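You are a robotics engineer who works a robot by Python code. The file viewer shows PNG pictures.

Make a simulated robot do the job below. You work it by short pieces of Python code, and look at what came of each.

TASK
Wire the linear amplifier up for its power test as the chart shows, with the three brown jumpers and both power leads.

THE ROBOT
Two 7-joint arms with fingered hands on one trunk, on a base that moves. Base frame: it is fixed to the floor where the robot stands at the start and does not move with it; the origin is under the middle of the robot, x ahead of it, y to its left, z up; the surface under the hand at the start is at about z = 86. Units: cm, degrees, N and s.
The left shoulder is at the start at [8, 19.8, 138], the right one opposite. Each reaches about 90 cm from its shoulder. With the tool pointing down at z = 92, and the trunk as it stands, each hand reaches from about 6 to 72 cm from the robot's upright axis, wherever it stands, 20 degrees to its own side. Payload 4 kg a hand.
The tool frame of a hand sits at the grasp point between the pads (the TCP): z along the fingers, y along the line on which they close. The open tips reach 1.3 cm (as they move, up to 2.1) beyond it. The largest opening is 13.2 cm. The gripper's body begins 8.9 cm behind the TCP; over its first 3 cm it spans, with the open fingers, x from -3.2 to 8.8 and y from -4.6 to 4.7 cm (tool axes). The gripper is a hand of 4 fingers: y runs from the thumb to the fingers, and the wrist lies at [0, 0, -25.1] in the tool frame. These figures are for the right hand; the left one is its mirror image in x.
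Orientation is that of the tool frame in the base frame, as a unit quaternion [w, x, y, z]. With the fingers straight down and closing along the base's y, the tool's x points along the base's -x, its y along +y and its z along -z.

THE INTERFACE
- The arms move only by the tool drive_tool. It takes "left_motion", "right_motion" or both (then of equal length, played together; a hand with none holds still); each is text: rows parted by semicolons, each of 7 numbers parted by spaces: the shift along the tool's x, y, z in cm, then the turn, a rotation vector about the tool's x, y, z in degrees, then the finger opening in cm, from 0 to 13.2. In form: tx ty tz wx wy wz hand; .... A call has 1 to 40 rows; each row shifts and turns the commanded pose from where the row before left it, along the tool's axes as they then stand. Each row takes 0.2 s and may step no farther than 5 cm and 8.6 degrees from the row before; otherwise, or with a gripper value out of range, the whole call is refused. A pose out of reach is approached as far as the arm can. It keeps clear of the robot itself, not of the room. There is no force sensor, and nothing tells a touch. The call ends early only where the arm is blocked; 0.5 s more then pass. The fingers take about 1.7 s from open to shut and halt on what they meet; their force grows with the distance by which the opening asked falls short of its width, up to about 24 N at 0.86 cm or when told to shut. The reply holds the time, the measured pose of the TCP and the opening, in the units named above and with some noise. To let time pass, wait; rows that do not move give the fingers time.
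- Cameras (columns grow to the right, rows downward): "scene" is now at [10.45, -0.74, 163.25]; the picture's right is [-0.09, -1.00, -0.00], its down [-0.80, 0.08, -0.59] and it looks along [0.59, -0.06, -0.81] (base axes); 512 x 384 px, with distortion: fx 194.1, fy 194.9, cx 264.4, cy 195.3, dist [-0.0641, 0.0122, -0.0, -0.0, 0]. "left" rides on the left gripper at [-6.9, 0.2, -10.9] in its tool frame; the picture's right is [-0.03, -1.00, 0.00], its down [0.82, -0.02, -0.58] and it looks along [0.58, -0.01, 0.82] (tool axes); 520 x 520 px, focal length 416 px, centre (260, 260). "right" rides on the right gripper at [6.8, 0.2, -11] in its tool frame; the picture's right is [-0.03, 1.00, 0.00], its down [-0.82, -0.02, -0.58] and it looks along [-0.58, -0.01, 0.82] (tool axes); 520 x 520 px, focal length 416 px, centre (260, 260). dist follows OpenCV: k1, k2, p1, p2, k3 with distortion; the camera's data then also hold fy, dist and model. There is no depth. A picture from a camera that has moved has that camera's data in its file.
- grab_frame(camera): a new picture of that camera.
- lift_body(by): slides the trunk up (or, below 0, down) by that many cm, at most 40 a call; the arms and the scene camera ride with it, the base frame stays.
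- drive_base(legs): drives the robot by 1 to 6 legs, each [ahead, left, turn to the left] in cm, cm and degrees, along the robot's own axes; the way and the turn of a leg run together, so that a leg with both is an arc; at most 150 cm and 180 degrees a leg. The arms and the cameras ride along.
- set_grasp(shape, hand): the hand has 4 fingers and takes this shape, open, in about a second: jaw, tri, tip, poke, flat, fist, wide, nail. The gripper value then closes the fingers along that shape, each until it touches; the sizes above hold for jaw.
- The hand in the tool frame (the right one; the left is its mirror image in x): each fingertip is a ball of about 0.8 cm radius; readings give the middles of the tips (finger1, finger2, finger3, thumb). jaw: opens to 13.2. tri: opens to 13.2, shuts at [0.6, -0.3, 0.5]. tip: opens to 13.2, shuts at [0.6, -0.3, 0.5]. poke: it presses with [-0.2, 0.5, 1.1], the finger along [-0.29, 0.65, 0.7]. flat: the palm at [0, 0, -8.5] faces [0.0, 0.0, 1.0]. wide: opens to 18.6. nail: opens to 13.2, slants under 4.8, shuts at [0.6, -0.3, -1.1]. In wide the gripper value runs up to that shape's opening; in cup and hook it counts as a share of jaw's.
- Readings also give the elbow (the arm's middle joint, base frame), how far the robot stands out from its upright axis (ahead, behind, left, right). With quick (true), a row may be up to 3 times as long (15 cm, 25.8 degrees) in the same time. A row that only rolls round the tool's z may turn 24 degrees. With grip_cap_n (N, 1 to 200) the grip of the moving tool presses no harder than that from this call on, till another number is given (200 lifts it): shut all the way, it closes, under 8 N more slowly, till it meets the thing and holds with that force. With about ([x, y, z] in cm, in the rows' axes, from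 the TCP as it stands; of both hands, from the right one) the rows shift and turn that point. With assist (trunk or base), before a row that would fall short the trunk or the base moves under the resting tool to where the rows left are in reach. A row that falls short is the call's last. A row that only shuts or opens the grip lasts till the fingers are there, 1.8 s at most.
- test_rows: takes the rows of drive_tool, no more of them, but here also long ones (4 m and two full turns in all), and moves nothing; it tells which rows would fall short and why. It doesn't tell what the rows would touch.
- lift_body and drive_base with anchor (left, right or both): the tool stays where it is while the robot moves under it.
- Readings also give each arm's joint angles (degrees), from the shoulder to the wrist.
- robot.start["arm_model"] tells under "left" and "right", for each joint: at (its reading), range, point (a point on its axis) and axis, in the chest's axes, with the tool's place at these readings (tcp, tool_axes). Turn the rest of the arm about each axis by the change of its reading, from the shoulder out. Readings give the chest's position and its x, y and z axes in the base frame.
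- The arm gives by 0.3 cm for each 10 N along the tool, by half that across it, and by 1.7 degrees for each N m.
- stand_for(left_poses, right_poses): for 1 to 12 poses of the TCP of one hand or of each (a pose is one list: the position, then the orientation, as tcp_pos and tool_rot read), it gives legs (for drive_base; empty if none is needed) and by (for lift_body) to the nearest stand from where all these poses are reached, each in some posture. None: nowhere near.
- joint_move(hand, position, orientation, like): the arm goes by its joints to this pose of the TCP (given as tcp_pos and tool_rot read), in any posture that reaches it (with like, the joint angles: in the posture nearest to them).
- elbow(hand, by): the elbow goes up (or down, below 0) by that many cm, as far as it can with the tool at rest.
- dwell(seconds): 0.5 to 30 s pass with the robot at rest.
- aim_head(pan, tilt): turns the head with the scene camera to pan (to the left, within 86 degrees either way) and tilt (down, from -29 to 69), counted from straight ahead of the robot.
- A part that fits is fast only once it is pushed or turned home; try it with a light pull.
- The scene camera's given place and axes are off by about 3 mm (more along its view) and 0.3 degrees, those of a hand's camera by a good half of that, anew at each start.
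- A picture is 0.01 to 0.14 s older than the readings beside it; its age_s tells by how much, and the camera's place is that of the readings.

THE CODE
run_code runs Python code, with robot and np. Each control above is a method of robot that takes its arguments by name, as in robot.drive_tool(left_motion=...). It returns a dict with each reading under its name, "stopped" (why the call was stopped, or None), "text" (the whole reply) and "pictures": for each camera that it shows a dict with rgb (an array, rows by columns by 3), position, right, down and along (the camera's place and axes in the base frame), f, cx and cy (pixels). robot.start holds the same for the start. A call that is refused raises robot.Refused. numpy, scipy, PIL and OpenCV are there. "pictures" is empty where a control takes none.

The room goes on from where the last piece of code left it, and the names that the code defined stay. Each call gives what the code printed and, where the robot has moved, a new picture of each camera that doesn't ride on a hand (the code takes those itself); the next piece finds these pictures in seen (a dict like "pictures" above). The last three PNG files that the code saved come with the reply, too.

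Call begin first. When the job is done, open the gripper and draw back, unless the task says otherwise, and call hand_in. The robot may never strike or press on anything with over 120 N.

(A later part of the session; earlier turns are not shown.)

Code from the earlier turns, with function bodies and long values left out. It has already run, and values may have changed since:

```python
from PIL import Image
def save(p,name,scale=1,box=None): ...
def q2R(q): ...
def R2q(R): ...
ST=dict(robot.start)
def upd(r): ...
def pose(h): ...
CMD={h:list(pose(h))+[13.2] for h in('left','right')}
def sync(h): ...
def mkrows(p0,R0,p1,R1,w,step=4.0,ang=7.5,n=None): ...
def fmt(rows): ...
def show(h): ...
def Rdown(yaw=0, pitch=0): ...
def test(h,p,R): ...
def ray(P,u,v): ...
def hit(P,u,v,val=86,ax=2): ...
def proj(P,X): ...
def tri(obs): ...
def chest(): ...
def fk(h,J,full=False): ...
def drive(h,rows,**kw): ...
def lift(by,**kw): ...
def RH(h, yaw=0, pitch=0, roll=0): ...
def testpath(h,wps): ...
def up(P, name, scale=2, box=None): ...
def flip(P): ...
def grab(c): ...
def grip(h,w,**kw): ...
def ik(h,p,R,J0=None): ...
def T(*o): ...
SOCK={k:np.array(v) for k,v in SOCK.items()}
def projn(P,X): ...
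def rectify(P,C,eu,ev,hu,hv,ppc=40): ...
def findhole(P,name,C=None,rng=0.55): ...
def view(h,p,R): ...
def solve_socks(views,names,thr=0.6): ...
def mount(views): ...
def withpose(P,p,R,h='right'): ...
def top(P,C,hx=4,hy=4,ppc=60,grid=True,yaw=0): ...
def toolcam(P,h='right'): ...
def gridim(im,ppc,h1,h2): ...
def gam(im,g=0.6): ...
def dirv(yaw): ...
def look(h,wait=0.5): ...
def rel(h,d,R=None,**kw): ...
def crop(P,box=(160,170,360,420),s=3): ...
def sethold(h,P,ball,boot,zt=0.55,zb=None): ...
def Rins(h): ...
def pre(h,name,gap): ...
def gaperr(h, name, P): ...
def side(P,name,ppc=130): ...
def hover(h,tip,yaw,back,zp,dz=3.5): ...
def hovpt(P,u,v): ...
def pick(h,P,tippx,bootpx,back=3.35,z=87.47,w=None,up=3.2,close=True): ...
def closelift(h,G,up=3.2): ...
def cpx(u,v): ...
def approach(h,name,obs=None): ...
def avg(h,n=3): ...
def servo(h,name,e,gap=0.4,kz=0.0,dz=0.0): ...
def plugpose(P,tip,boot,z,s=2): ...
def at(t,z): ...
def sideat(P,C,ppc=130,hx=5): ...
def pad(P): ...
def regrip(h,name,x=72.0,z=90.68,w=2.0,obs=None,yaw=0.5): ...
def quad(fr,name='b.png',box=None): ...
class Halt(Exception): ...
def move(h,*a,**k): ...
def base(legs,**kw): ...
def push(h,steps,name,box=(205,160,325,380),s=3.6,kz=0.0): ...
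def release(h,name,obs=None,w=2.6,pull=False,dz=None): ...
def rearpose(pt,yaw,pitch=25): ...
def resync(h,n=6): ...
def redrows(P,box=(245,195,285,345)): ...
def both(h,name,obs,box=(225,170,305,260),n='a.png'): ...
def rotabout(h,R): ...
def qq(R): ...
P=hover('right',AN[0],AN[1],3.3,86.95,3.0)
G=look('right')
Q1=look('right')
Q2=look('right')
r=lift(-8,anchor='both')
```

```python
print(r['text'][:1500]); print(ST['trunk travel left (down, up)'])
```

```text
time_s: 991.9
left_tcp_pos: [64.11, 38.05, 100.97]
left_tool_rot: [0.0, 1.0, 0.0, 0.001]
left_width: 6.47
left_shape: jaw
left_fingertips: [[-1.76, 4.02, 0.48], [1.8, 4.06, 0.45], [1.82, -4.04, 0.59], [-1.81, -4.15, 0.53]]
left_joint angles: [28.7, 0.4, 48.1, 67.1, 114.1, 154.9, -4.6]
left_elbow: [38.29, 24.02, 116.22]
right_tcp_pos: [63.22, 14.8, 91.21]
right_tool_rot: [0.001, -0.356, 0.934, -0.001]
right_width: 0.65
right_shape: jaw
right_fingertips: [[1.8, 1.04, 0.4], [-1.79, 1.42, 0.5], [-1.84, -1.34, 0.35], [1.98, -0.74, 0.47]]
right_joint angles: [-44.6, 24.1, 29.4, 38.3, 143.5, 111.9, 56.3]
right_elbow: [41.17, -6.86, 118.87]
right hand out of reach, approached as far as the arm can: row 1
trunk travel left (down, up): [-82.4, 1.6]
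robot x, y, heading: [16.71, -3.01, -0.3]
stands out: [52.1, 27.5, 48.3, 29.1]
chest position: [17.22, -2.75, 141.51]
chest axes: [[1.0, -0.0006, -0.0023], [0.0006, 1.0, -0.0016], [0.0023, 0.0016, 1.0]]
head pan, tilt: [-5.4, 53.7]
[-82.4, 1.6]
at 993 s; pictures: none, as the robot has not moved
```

```python
for i in range(3):
    rel('right',[0,0,3],step=1); rel('left',[0,0,3],step=1.5)
    r=lift(-3); upd(robot.dwell(seconds=0.5)); sync('left'); sync('right'); CMD['right'][2]=0
    print(r['stopped'],ST['chest position'],pose('right')[0],pose('left')[0],ST['right_width'])
testpath('right',[([67.8,14.4,91],RH('right',3)),([74.5,14.4,90.7],RH('right',3))])
testpath('left',[([65,33,100],RH('left',-50,12)),([66.5,29,98],RH('left',-80,20))])
Q=look('right'); save(Q,'a.png',1.5); show('right')
```

```text
None [17.42, -2.75, 139.63] [63.1  14.79 91.49] [ 64.06  38.13 101.17] 0.65
None [17.22, -2.75, 137.61] [62.85 14.8  91.39] [ 64.16  38.44 101.28] 0.65
None [17.28, -2.73, 135.39] [63.   14.82 91.46] [ 64.12  38.36 101.14] 0.65
every row is in reach
every row is in reach
right p [62.98 14.81 91.46] x [-0.75 -0.67 -0.  ] y [-0.67  0.75 -0.  ] z [ 0. -0. -1.] w 0.65 J [-44.8, 24.5, 28.5, 50.8, 132.8, 130.3, 45.8] t 1004.9
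at 1005 s; pictures: scene, a.png
```

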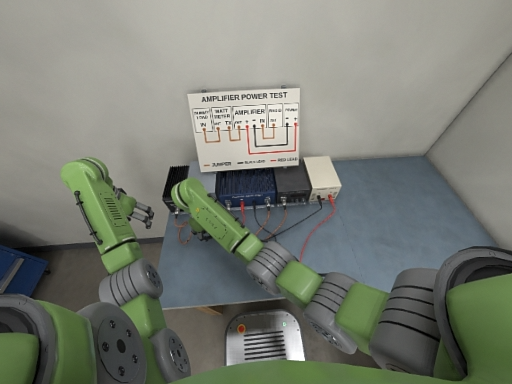

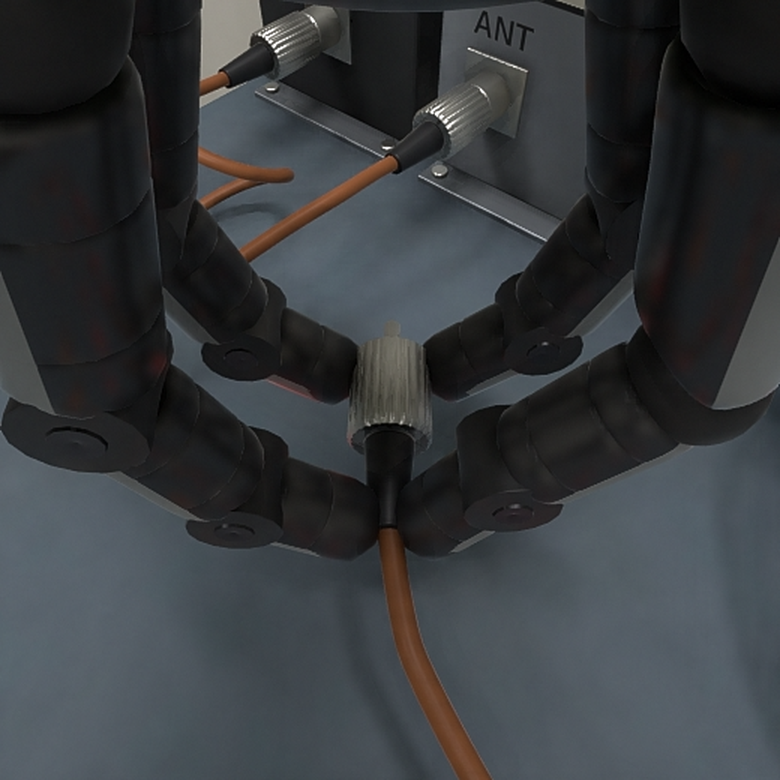

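```python
move('right',[67.8,14.4,91.1],RH('right',3),step=1.0,ang=6); Q=look('right'); pad(Q); print(Q['tcp'][0]-CMD['right'][0])
move('left',[65,33,100],RH('left',-50,12),step=3)
move('left',[67.2,29,98],RH('left',-80,20),step=2); S=look('left'); save(S,'a.png',2); show('left')
```

```text
[-0.08  0.    0.05]
left p [67.28 28.82 97.97] x [ 0.16 -0.93  0.34] y [-0.99 -0.17  0.  ] z [ 0.05 -0.34 -0.94] w 6.47 J [26.8, -7.4, 78.8, 34.6, 143.7, 143.8, -67.1] t 1010.9
at 1011 s; pictures: scene, b.png, a.png
```

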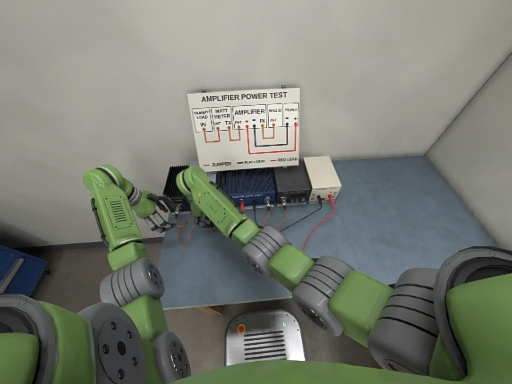

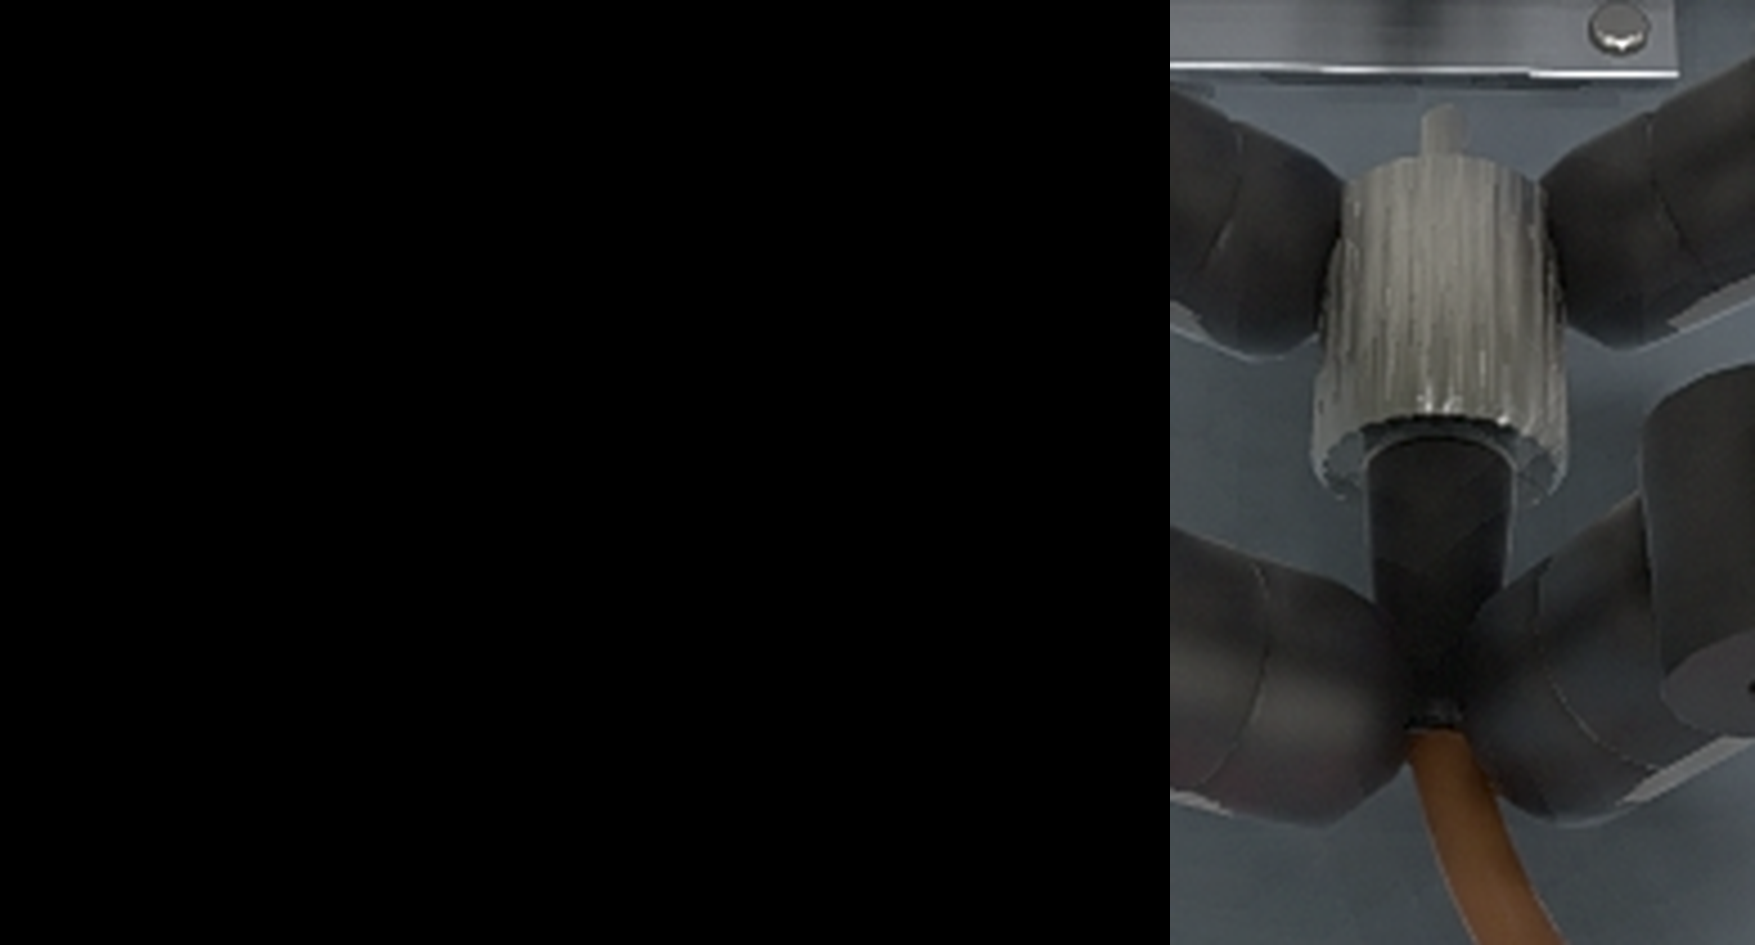

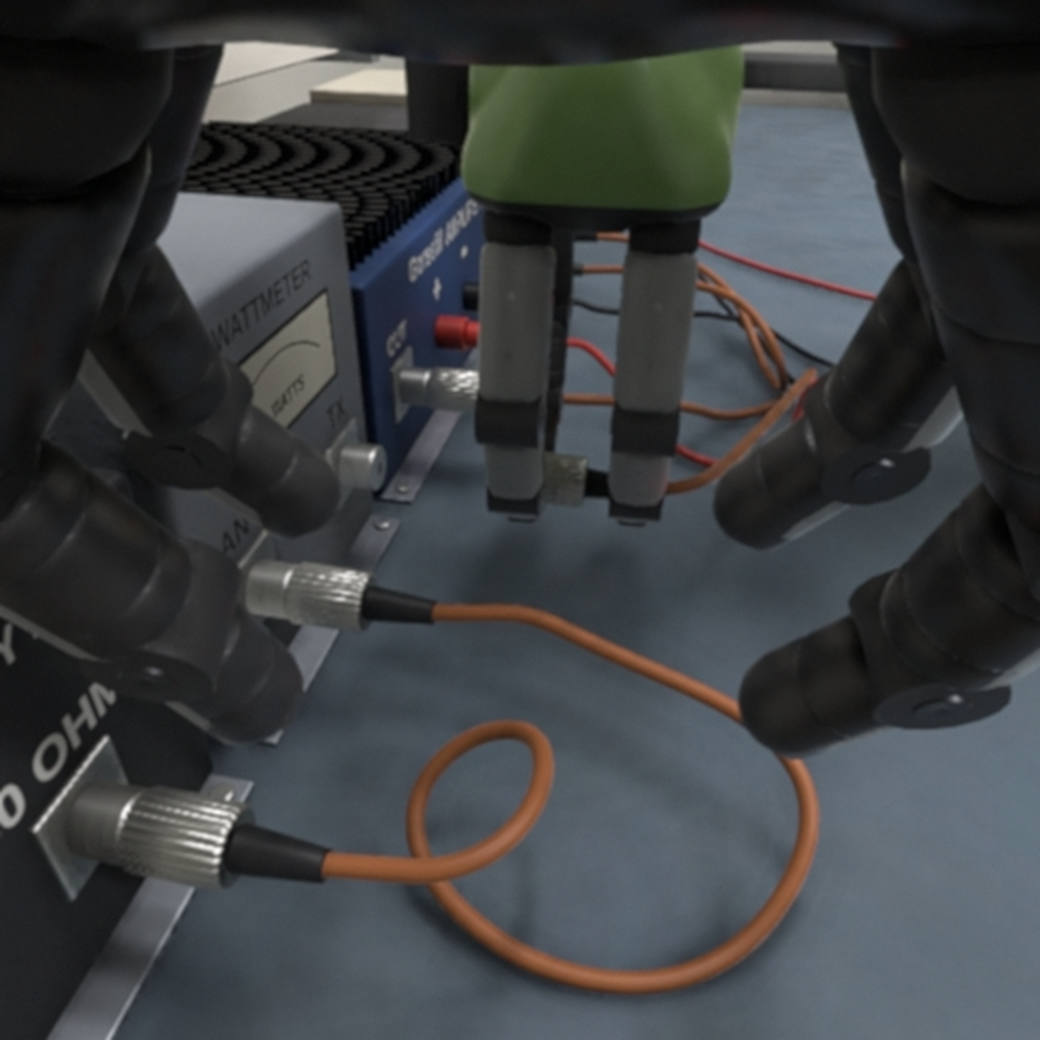

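```python
sethold('right',Q,cpx(1445,130),cpx(1435,742),0.42)
e=approach('right','TX')
S=avg('left'); Image.fromarray(side(S,'TX')).save('b.png'); save(S,'c.png',1.6)
```

```text
tip [-3.29 -0.14  0.42] dir [-1.   -0.04  0.  ] len 5.37686757095842
hole-tip [ 2.37 -0.14  0.08] score 0.93 px [265.67 168.14] | cmd [69.6  14.35 90.64] read [69.44 14.47 90.71]
hole-tip [1.12 0.02 0.16] score 0.91 px [261.14 189.45] | cmd [70.8  14.22 90.64] read [70.78 14.25 90.62]
at 1015 s; pictures: scene, a.png, b.png, c.png
```

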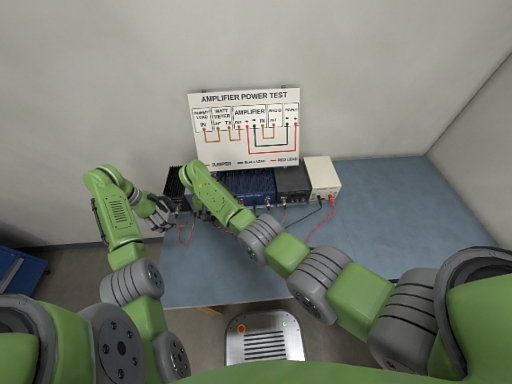

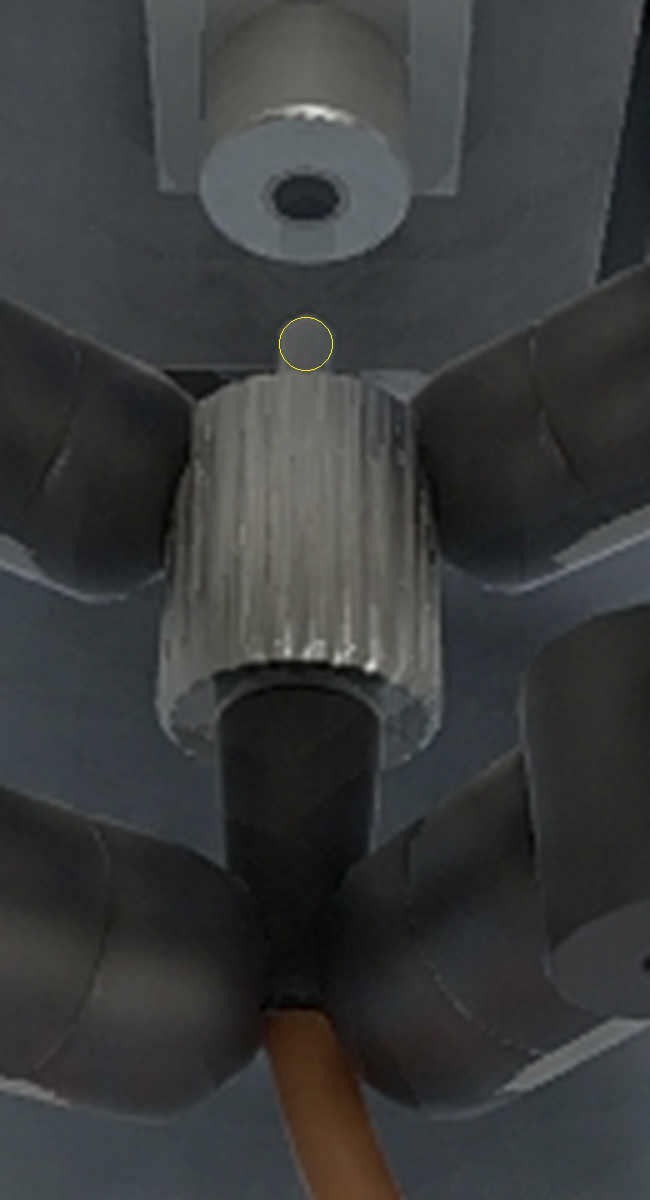

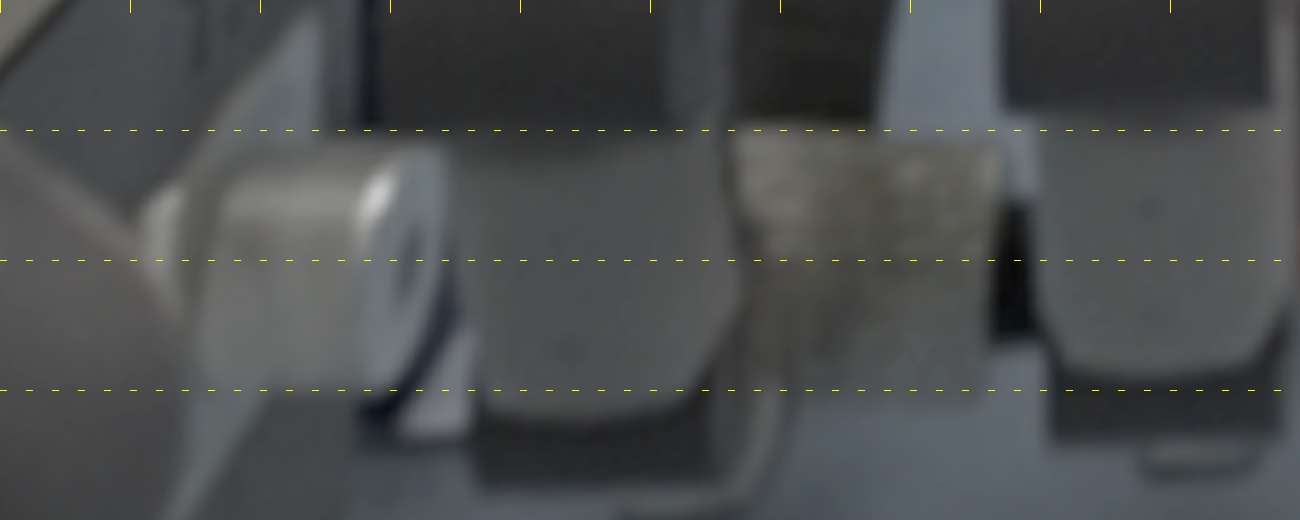

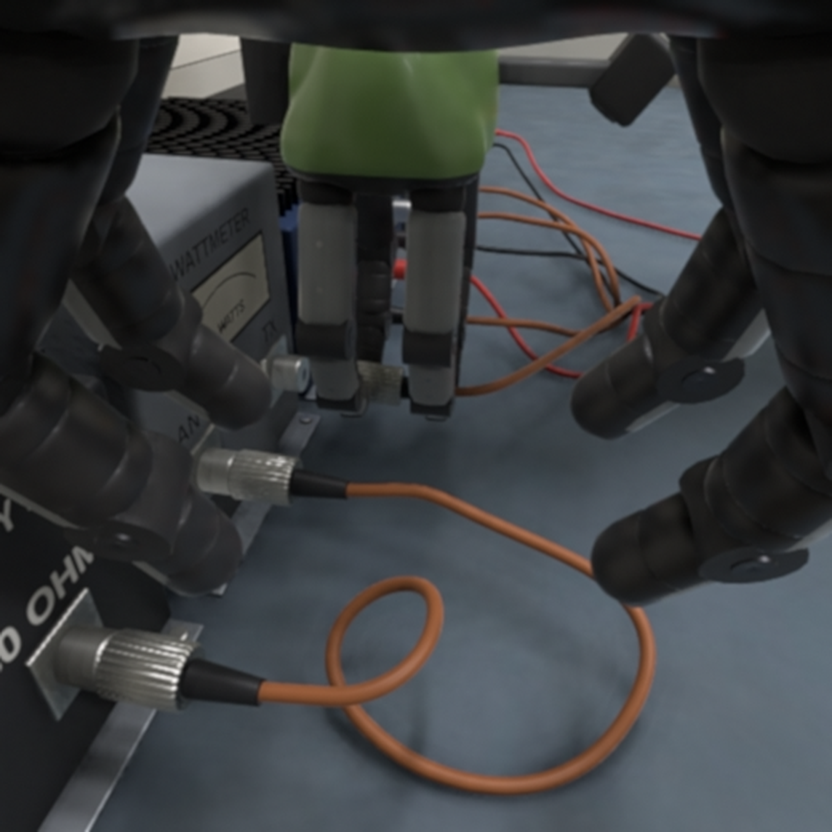

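```python
rel('right',[0.65,0.01,0.04],step=0.33); P=both('right','TX','left',n='b.png')
e=gaperr('right','TX',P)
rel('right',[0.35,0.7*e[1],0.0],step=0.18); P=both('right','TX','left',n='c.png')
```

```text
hole-tip [0.44 0.11 0.23] score 0.82 px [258.41 201.33] | cmd [71.45 14.23 90.68] read [71.35 14.16 90.61]
hole-tip [0.44 0.11 0.23] score 0.82 px [258.41 201.33] | cmd [71.45 14.23 90.68] read [71.35 14.16 90.61]
hole-tip [ 0.17 -0.08  0.21] score 0.77 px [263.38 207.23] | cmd [71.8  14.3  90.68] read [71.66 14.36 90.46]
at 1021 s; pictures: scene, b.png, c.png
```

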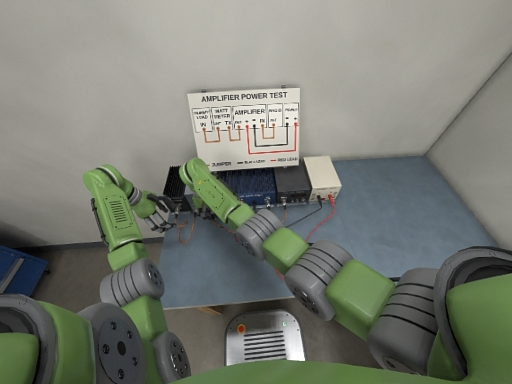

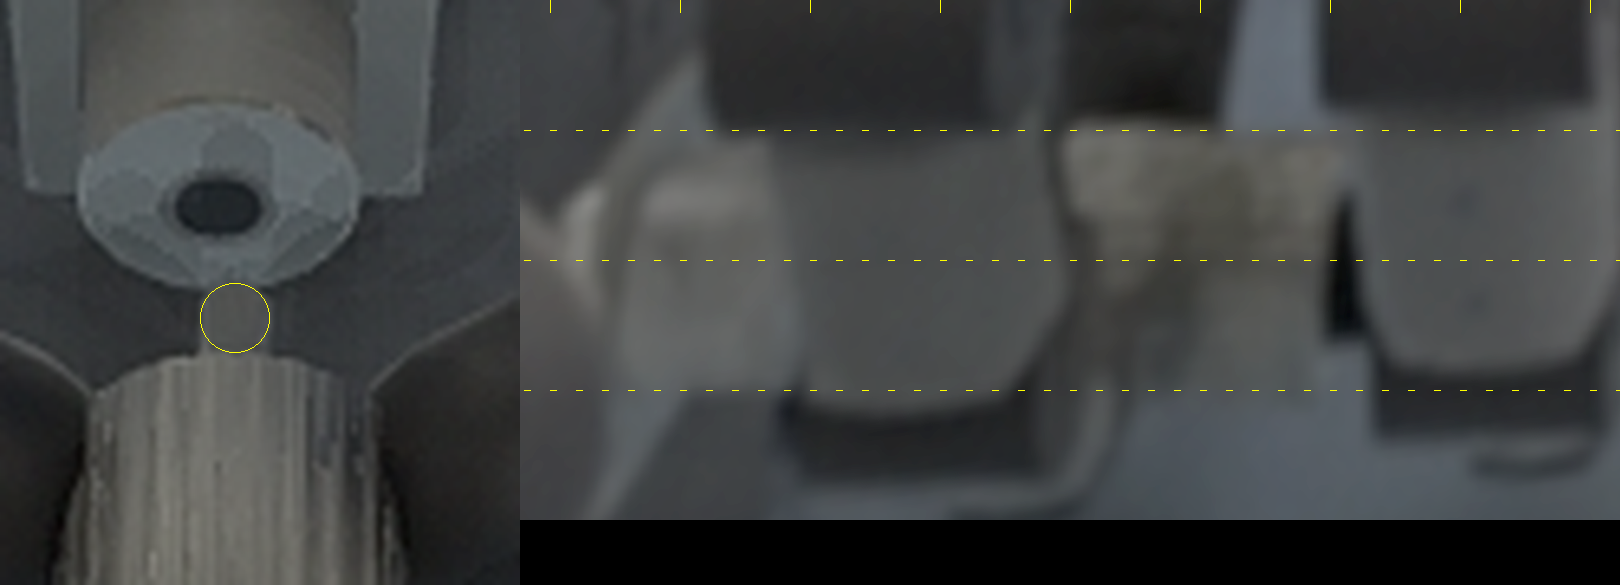

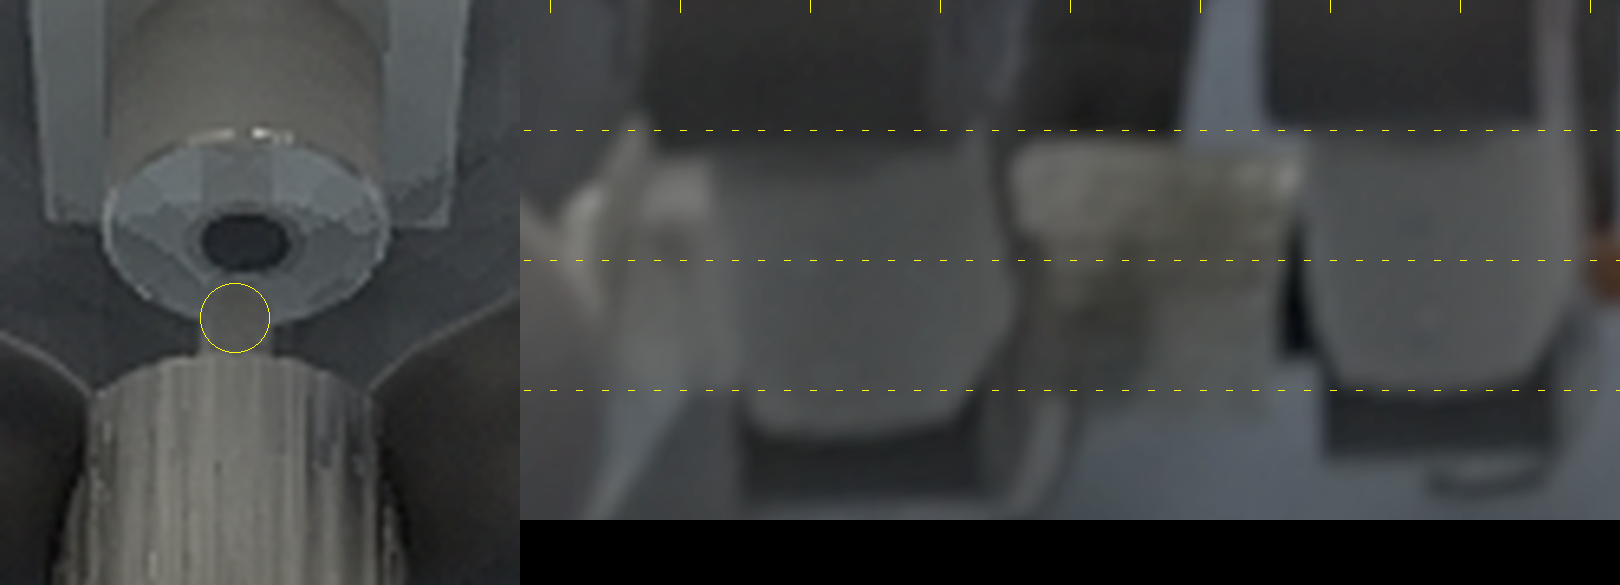

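```python
rel('right',[0.12,-0.04,0.14],step=0.1); P=both('right','TX','left',n='b.png')
e=gaperr('right','TX',P)
if abs(e[1])<0.09:
    rel('right',[0.25,0.5*e[1],0.02],step=0.13); P=both('right','TX','left',n='c.png')
```

```text
hole-tip [-0.01 -0.05  0.12] score 0.66 px [262.65 212.69] | cmd [71.92 14.26 90.82] read [71.92 14.37 90.56]
hole-tip [-0.01 -0.05  0.12] score 0.66 px [262.65 212.69] | cmd [71.92 14.26 90.82] read [71.92 14.37 90.56]
hole-tip [-0.1   0.05  0.05] score 0.53 px [259.65 215.84] | cmd [72.17 14.24 90.84] read [71.96 14.25 90.56]
at 1027 s; pictures: scene, b.png, c.png
```

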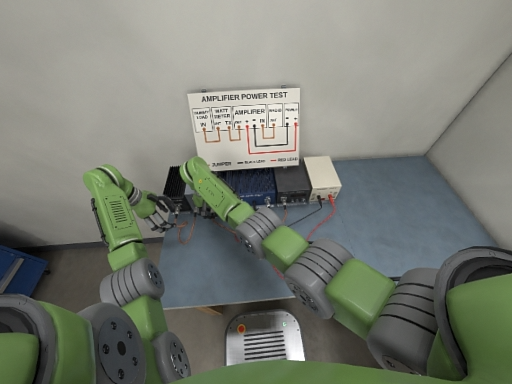

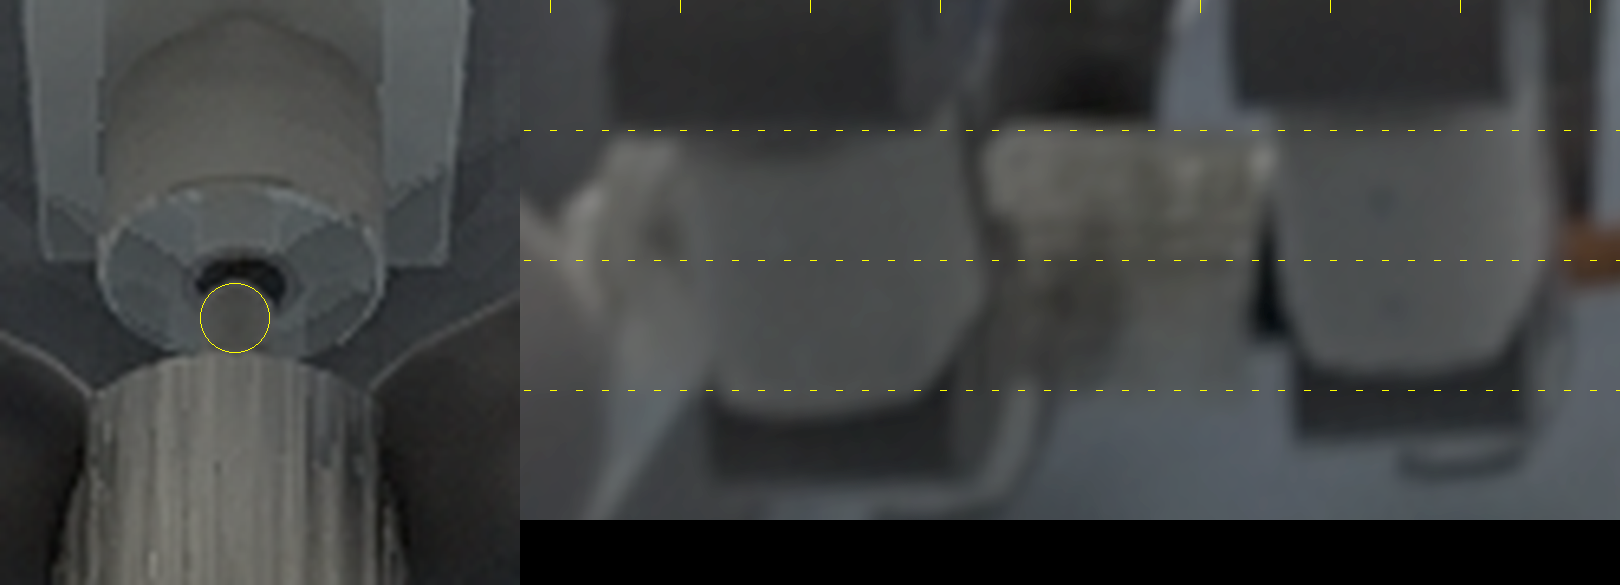

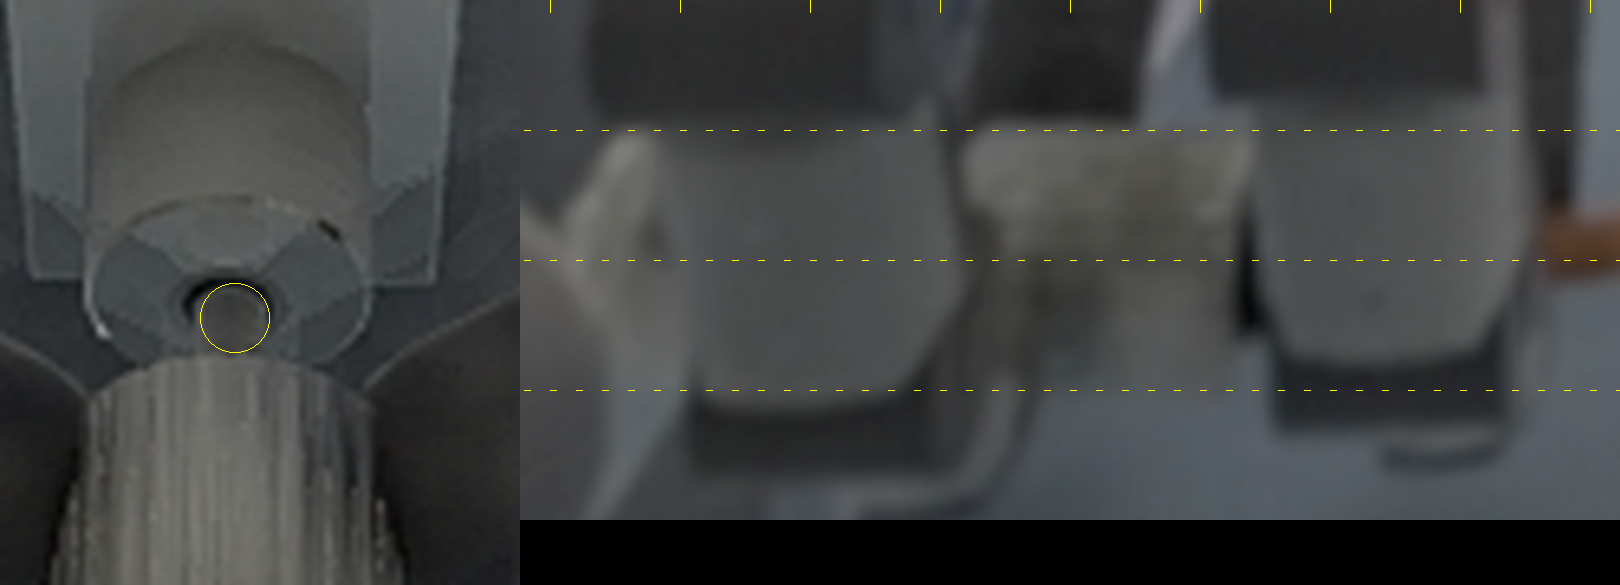

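```python
rel('right',[0.1,0.04,0],step=0.1)
PP=push('right',[0.25,0.3,0.35],'TX',kz=0.08)
Image.fromarray(side(avg('left'),'TX')).save('b.png')
```

```text
[72.52 14.28 90.86] [72.31 14.26 90.63] lag 0.21
[72.82 14.28 90.88] [72.51 14.22 90.62] lag 0.31
[73.17 14.28 90.91] [72.6  14.31 90.65] lag 0.57
at 1033 s; pictures: scene, a.png, b.png
```

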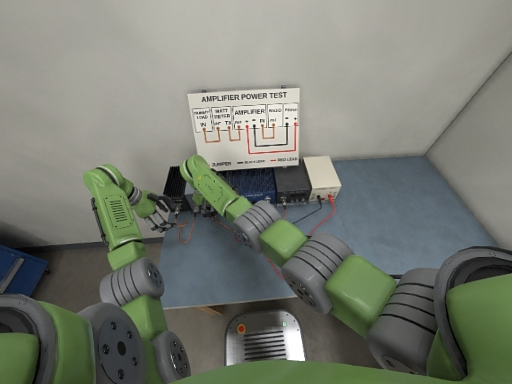

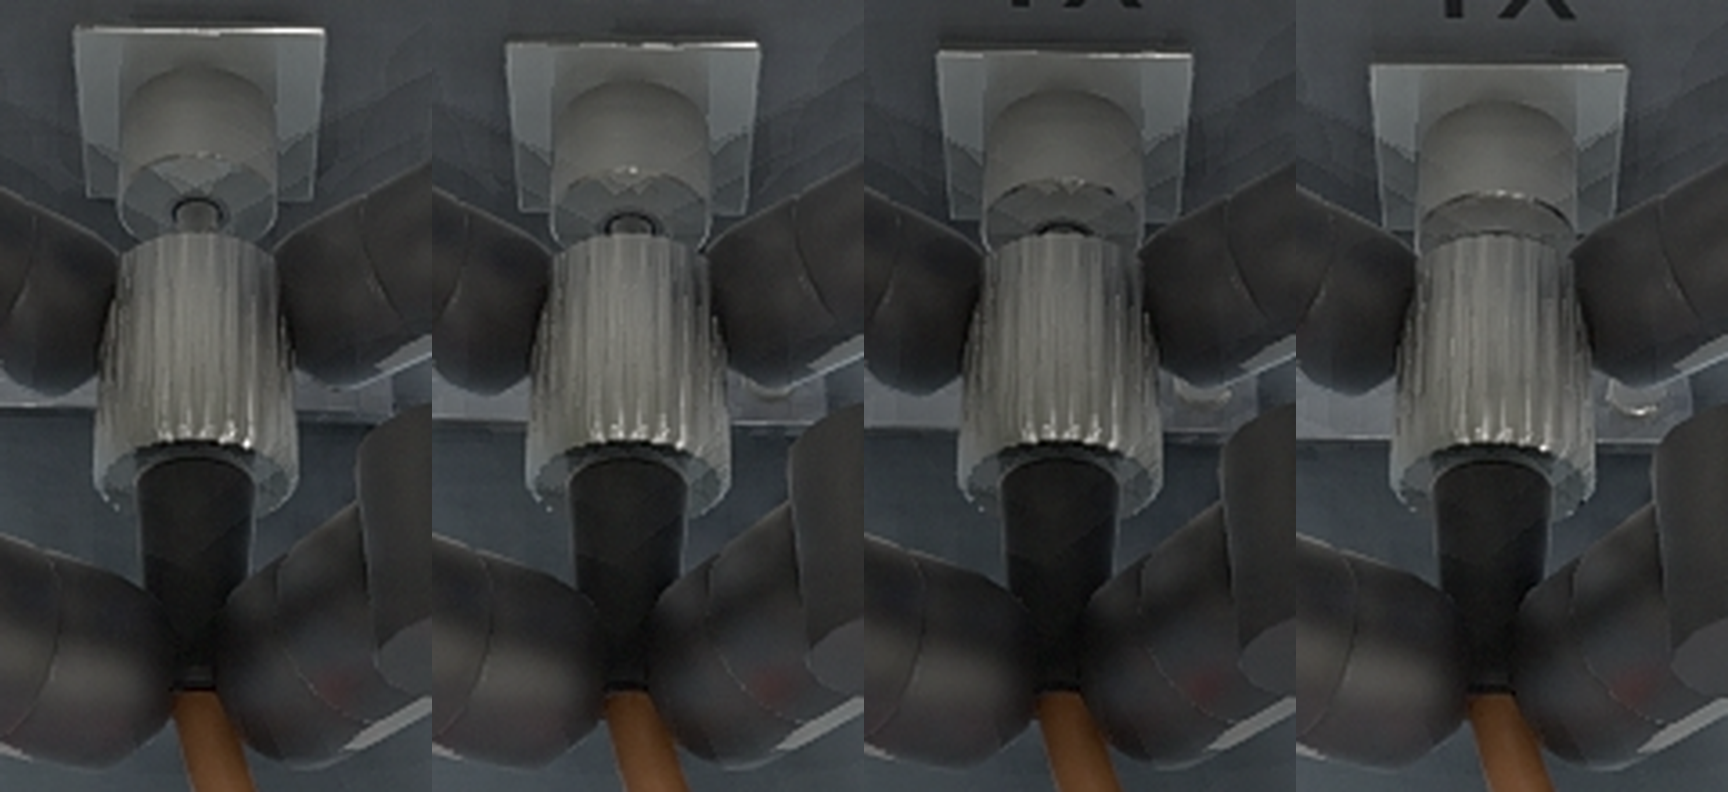

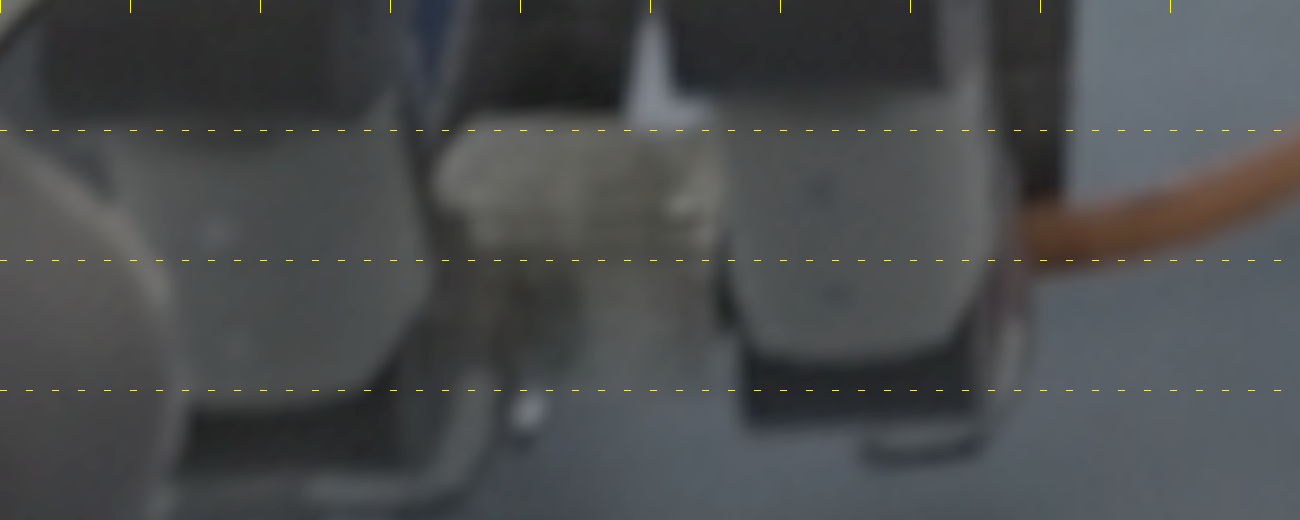

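```python
PP=push('right',[0.45,0.35,0.25],'TX',kz=0.04)
Image.fromarray(side(avg('left'),'TX')).save('b.png'); show('right')
```

```text
[73.62 14.28 90.93] [73.04 14.35 90.71] lag 0.58
[73.97 14.28 90.94] [73.08 14.36 90.7 ] lag 0.89
[74.22 14.28 90.95] [73.1  14.37 90.71] lag 1.12
right p [73.1  14.37 90.71] x [-1.   -0.04  0.02] y [-0.04  1.   -0.  ] z [-0.02 -0.   -1.  ] w 0.65 J [-37.2, 62.4, -3.7, 26.4, 148.1, 103.9, 92.1] t 1038.2
at 1038 s; pictures: scene, a.png, b.png
```

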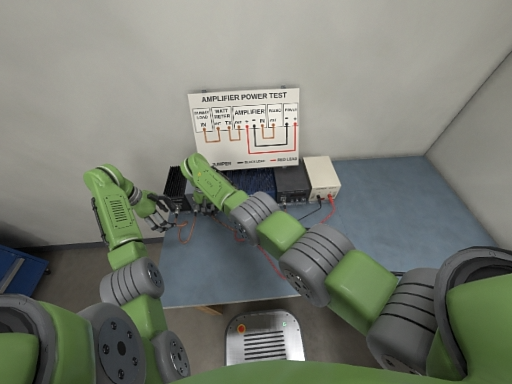

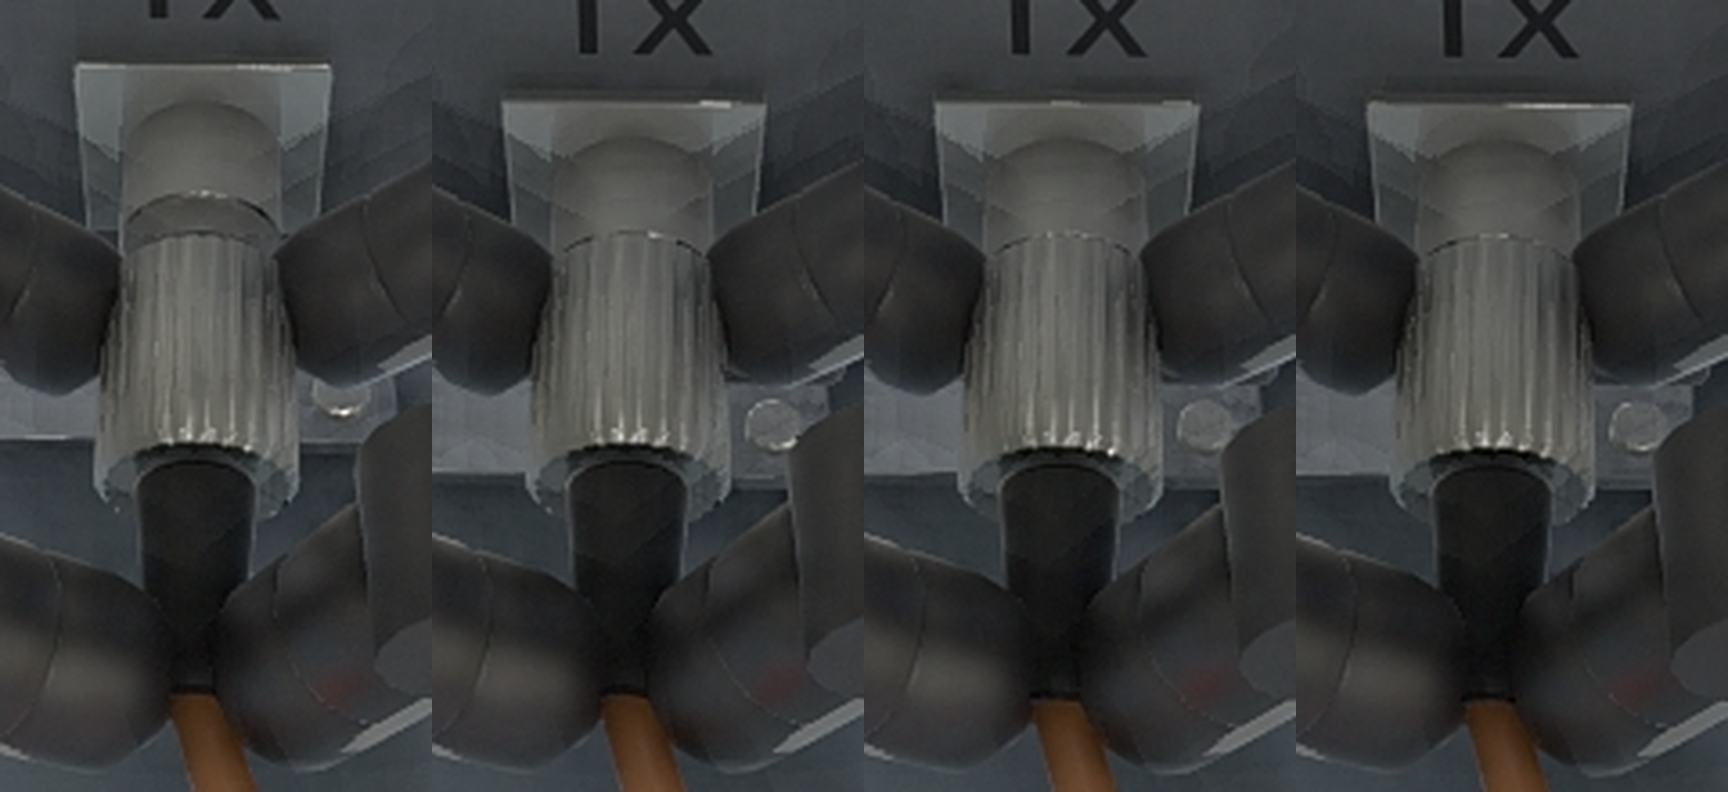

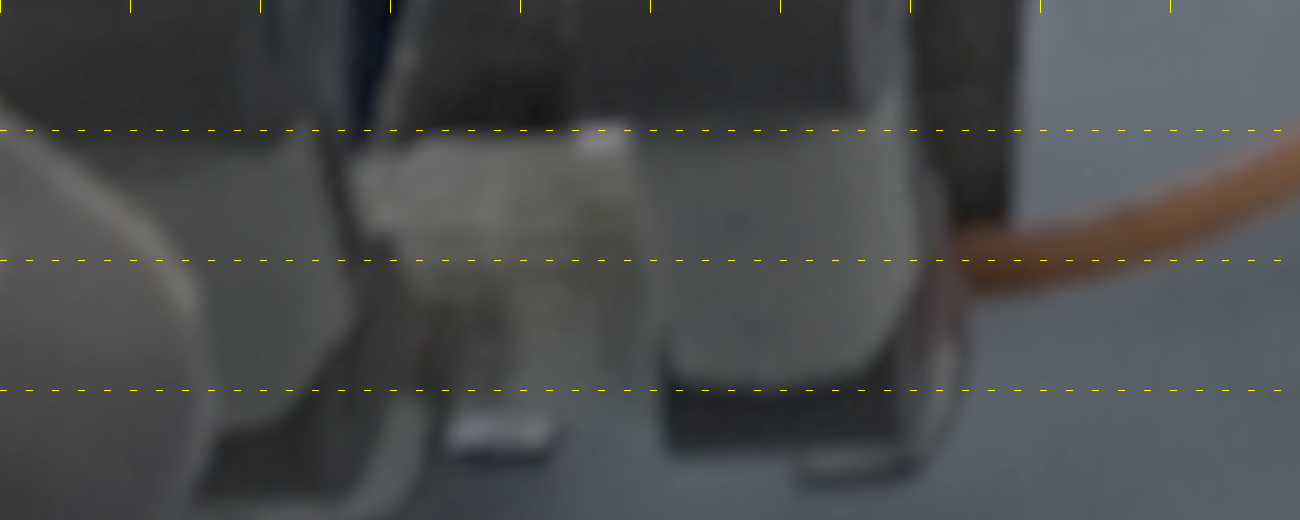

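```python
r=release('right','TX','left',pull=True,dz=-0.15)
rel('right',[-2,0,2],step=1); S=avg('left'); save(S,'c.png',2); Image.fromarray(side(S,'TX')).save('b.png')
```

```text
at 1049 s; pictures: scene, a.png, c.png, b.png
```

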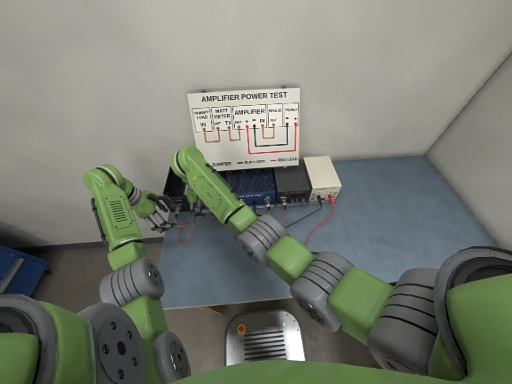

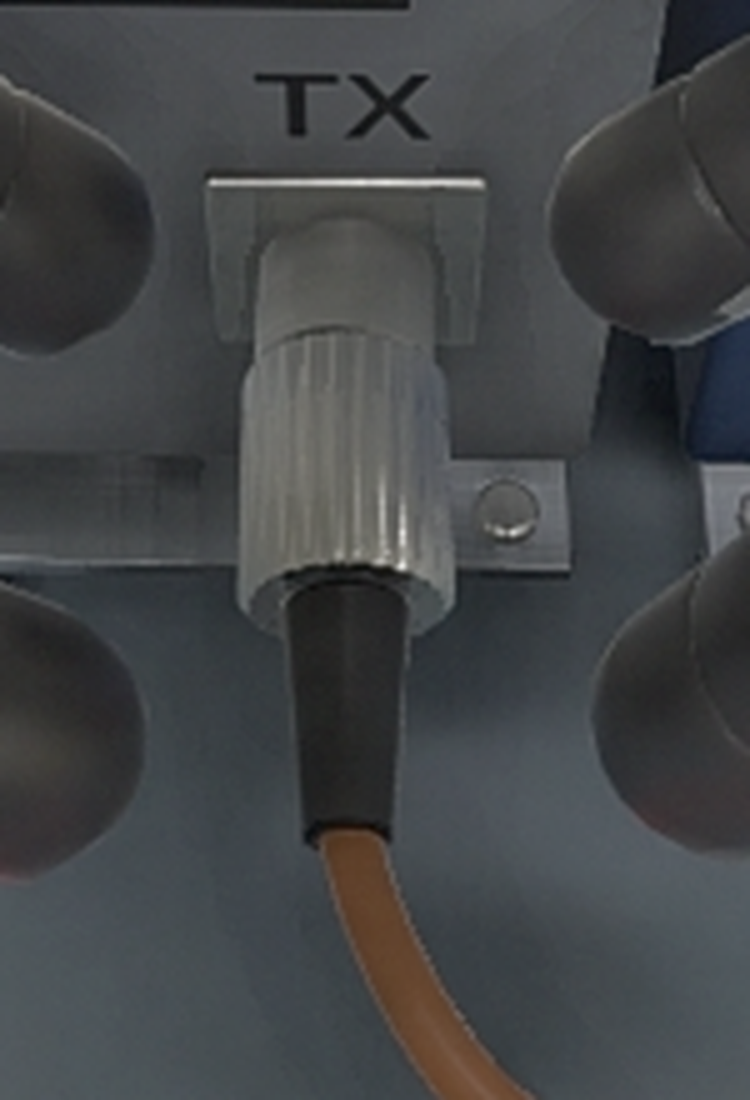

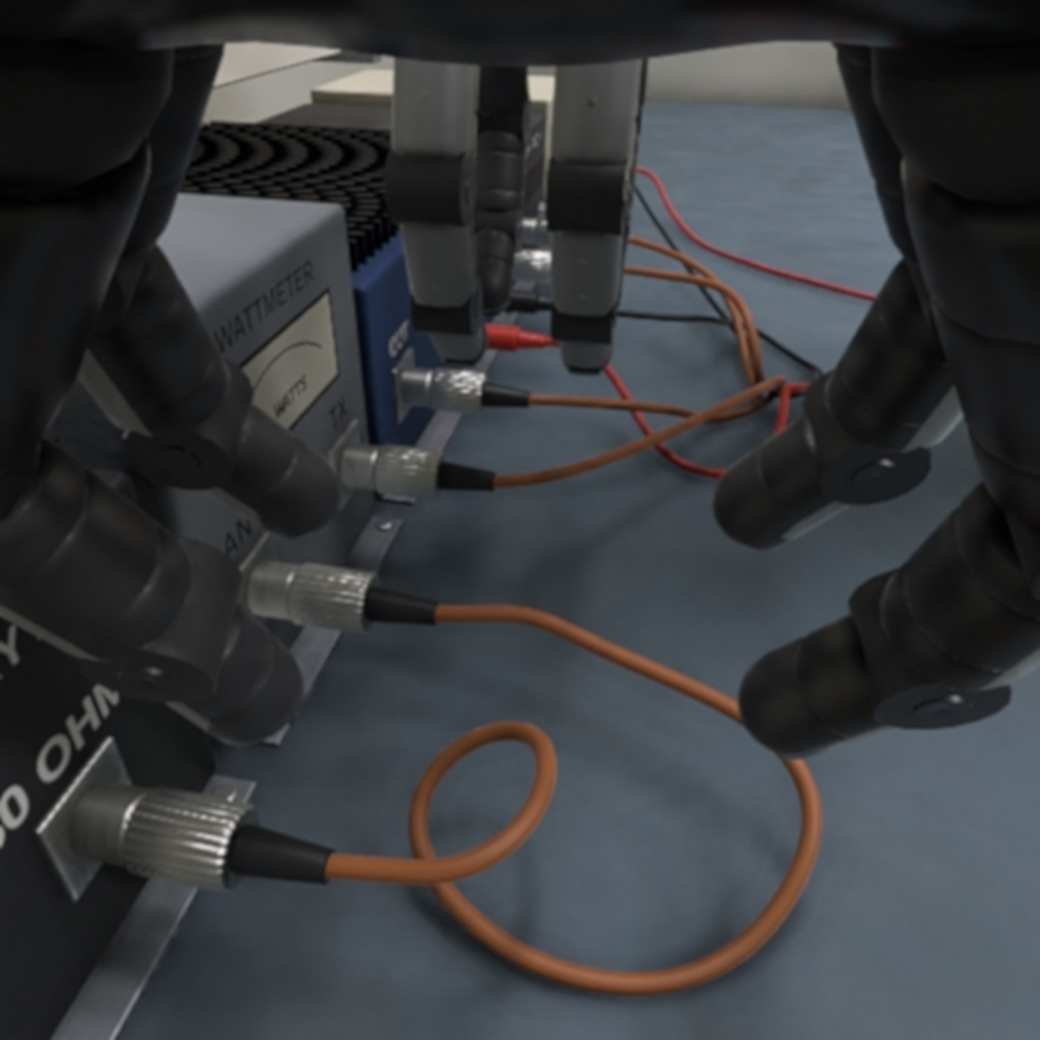

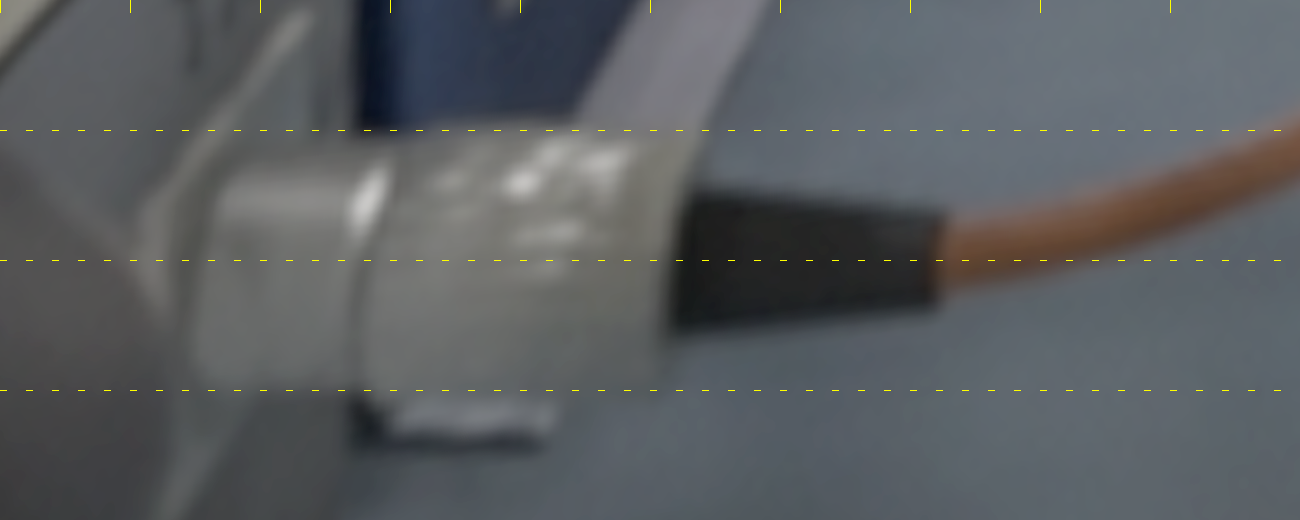

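```python
move('left',[65,33,100],RH('left',-50,12),step=2.5)
move('left',[64,40,101],RH('left',0),step=3)
move('right',[69,10,98],RH('right',0),w=2.0,step=1.5)
def lineup(name):
    y=SOCK[name][1]
    move('right',[71,y,97],RH('right',0),w=2.0,step=2); move('right',[72.3,y+0.04,93.5],step=1); Q=look('right')
    off=CMD['right'][0]-Q['tcp'][0]
    move('right',np.array([72.3,y+0.04,90.72])+off,step=0.6); Q=look('right'); print(name,Q['tcp'][0]); return Q
Q=lineup('A+'); Image.fromarray(crop(Q,(190,150,340,400),4)).save('a.png')
```

```text
A+ [72.4   1.47 90.96]
at 1058 s; pictures: scene, a.png
```

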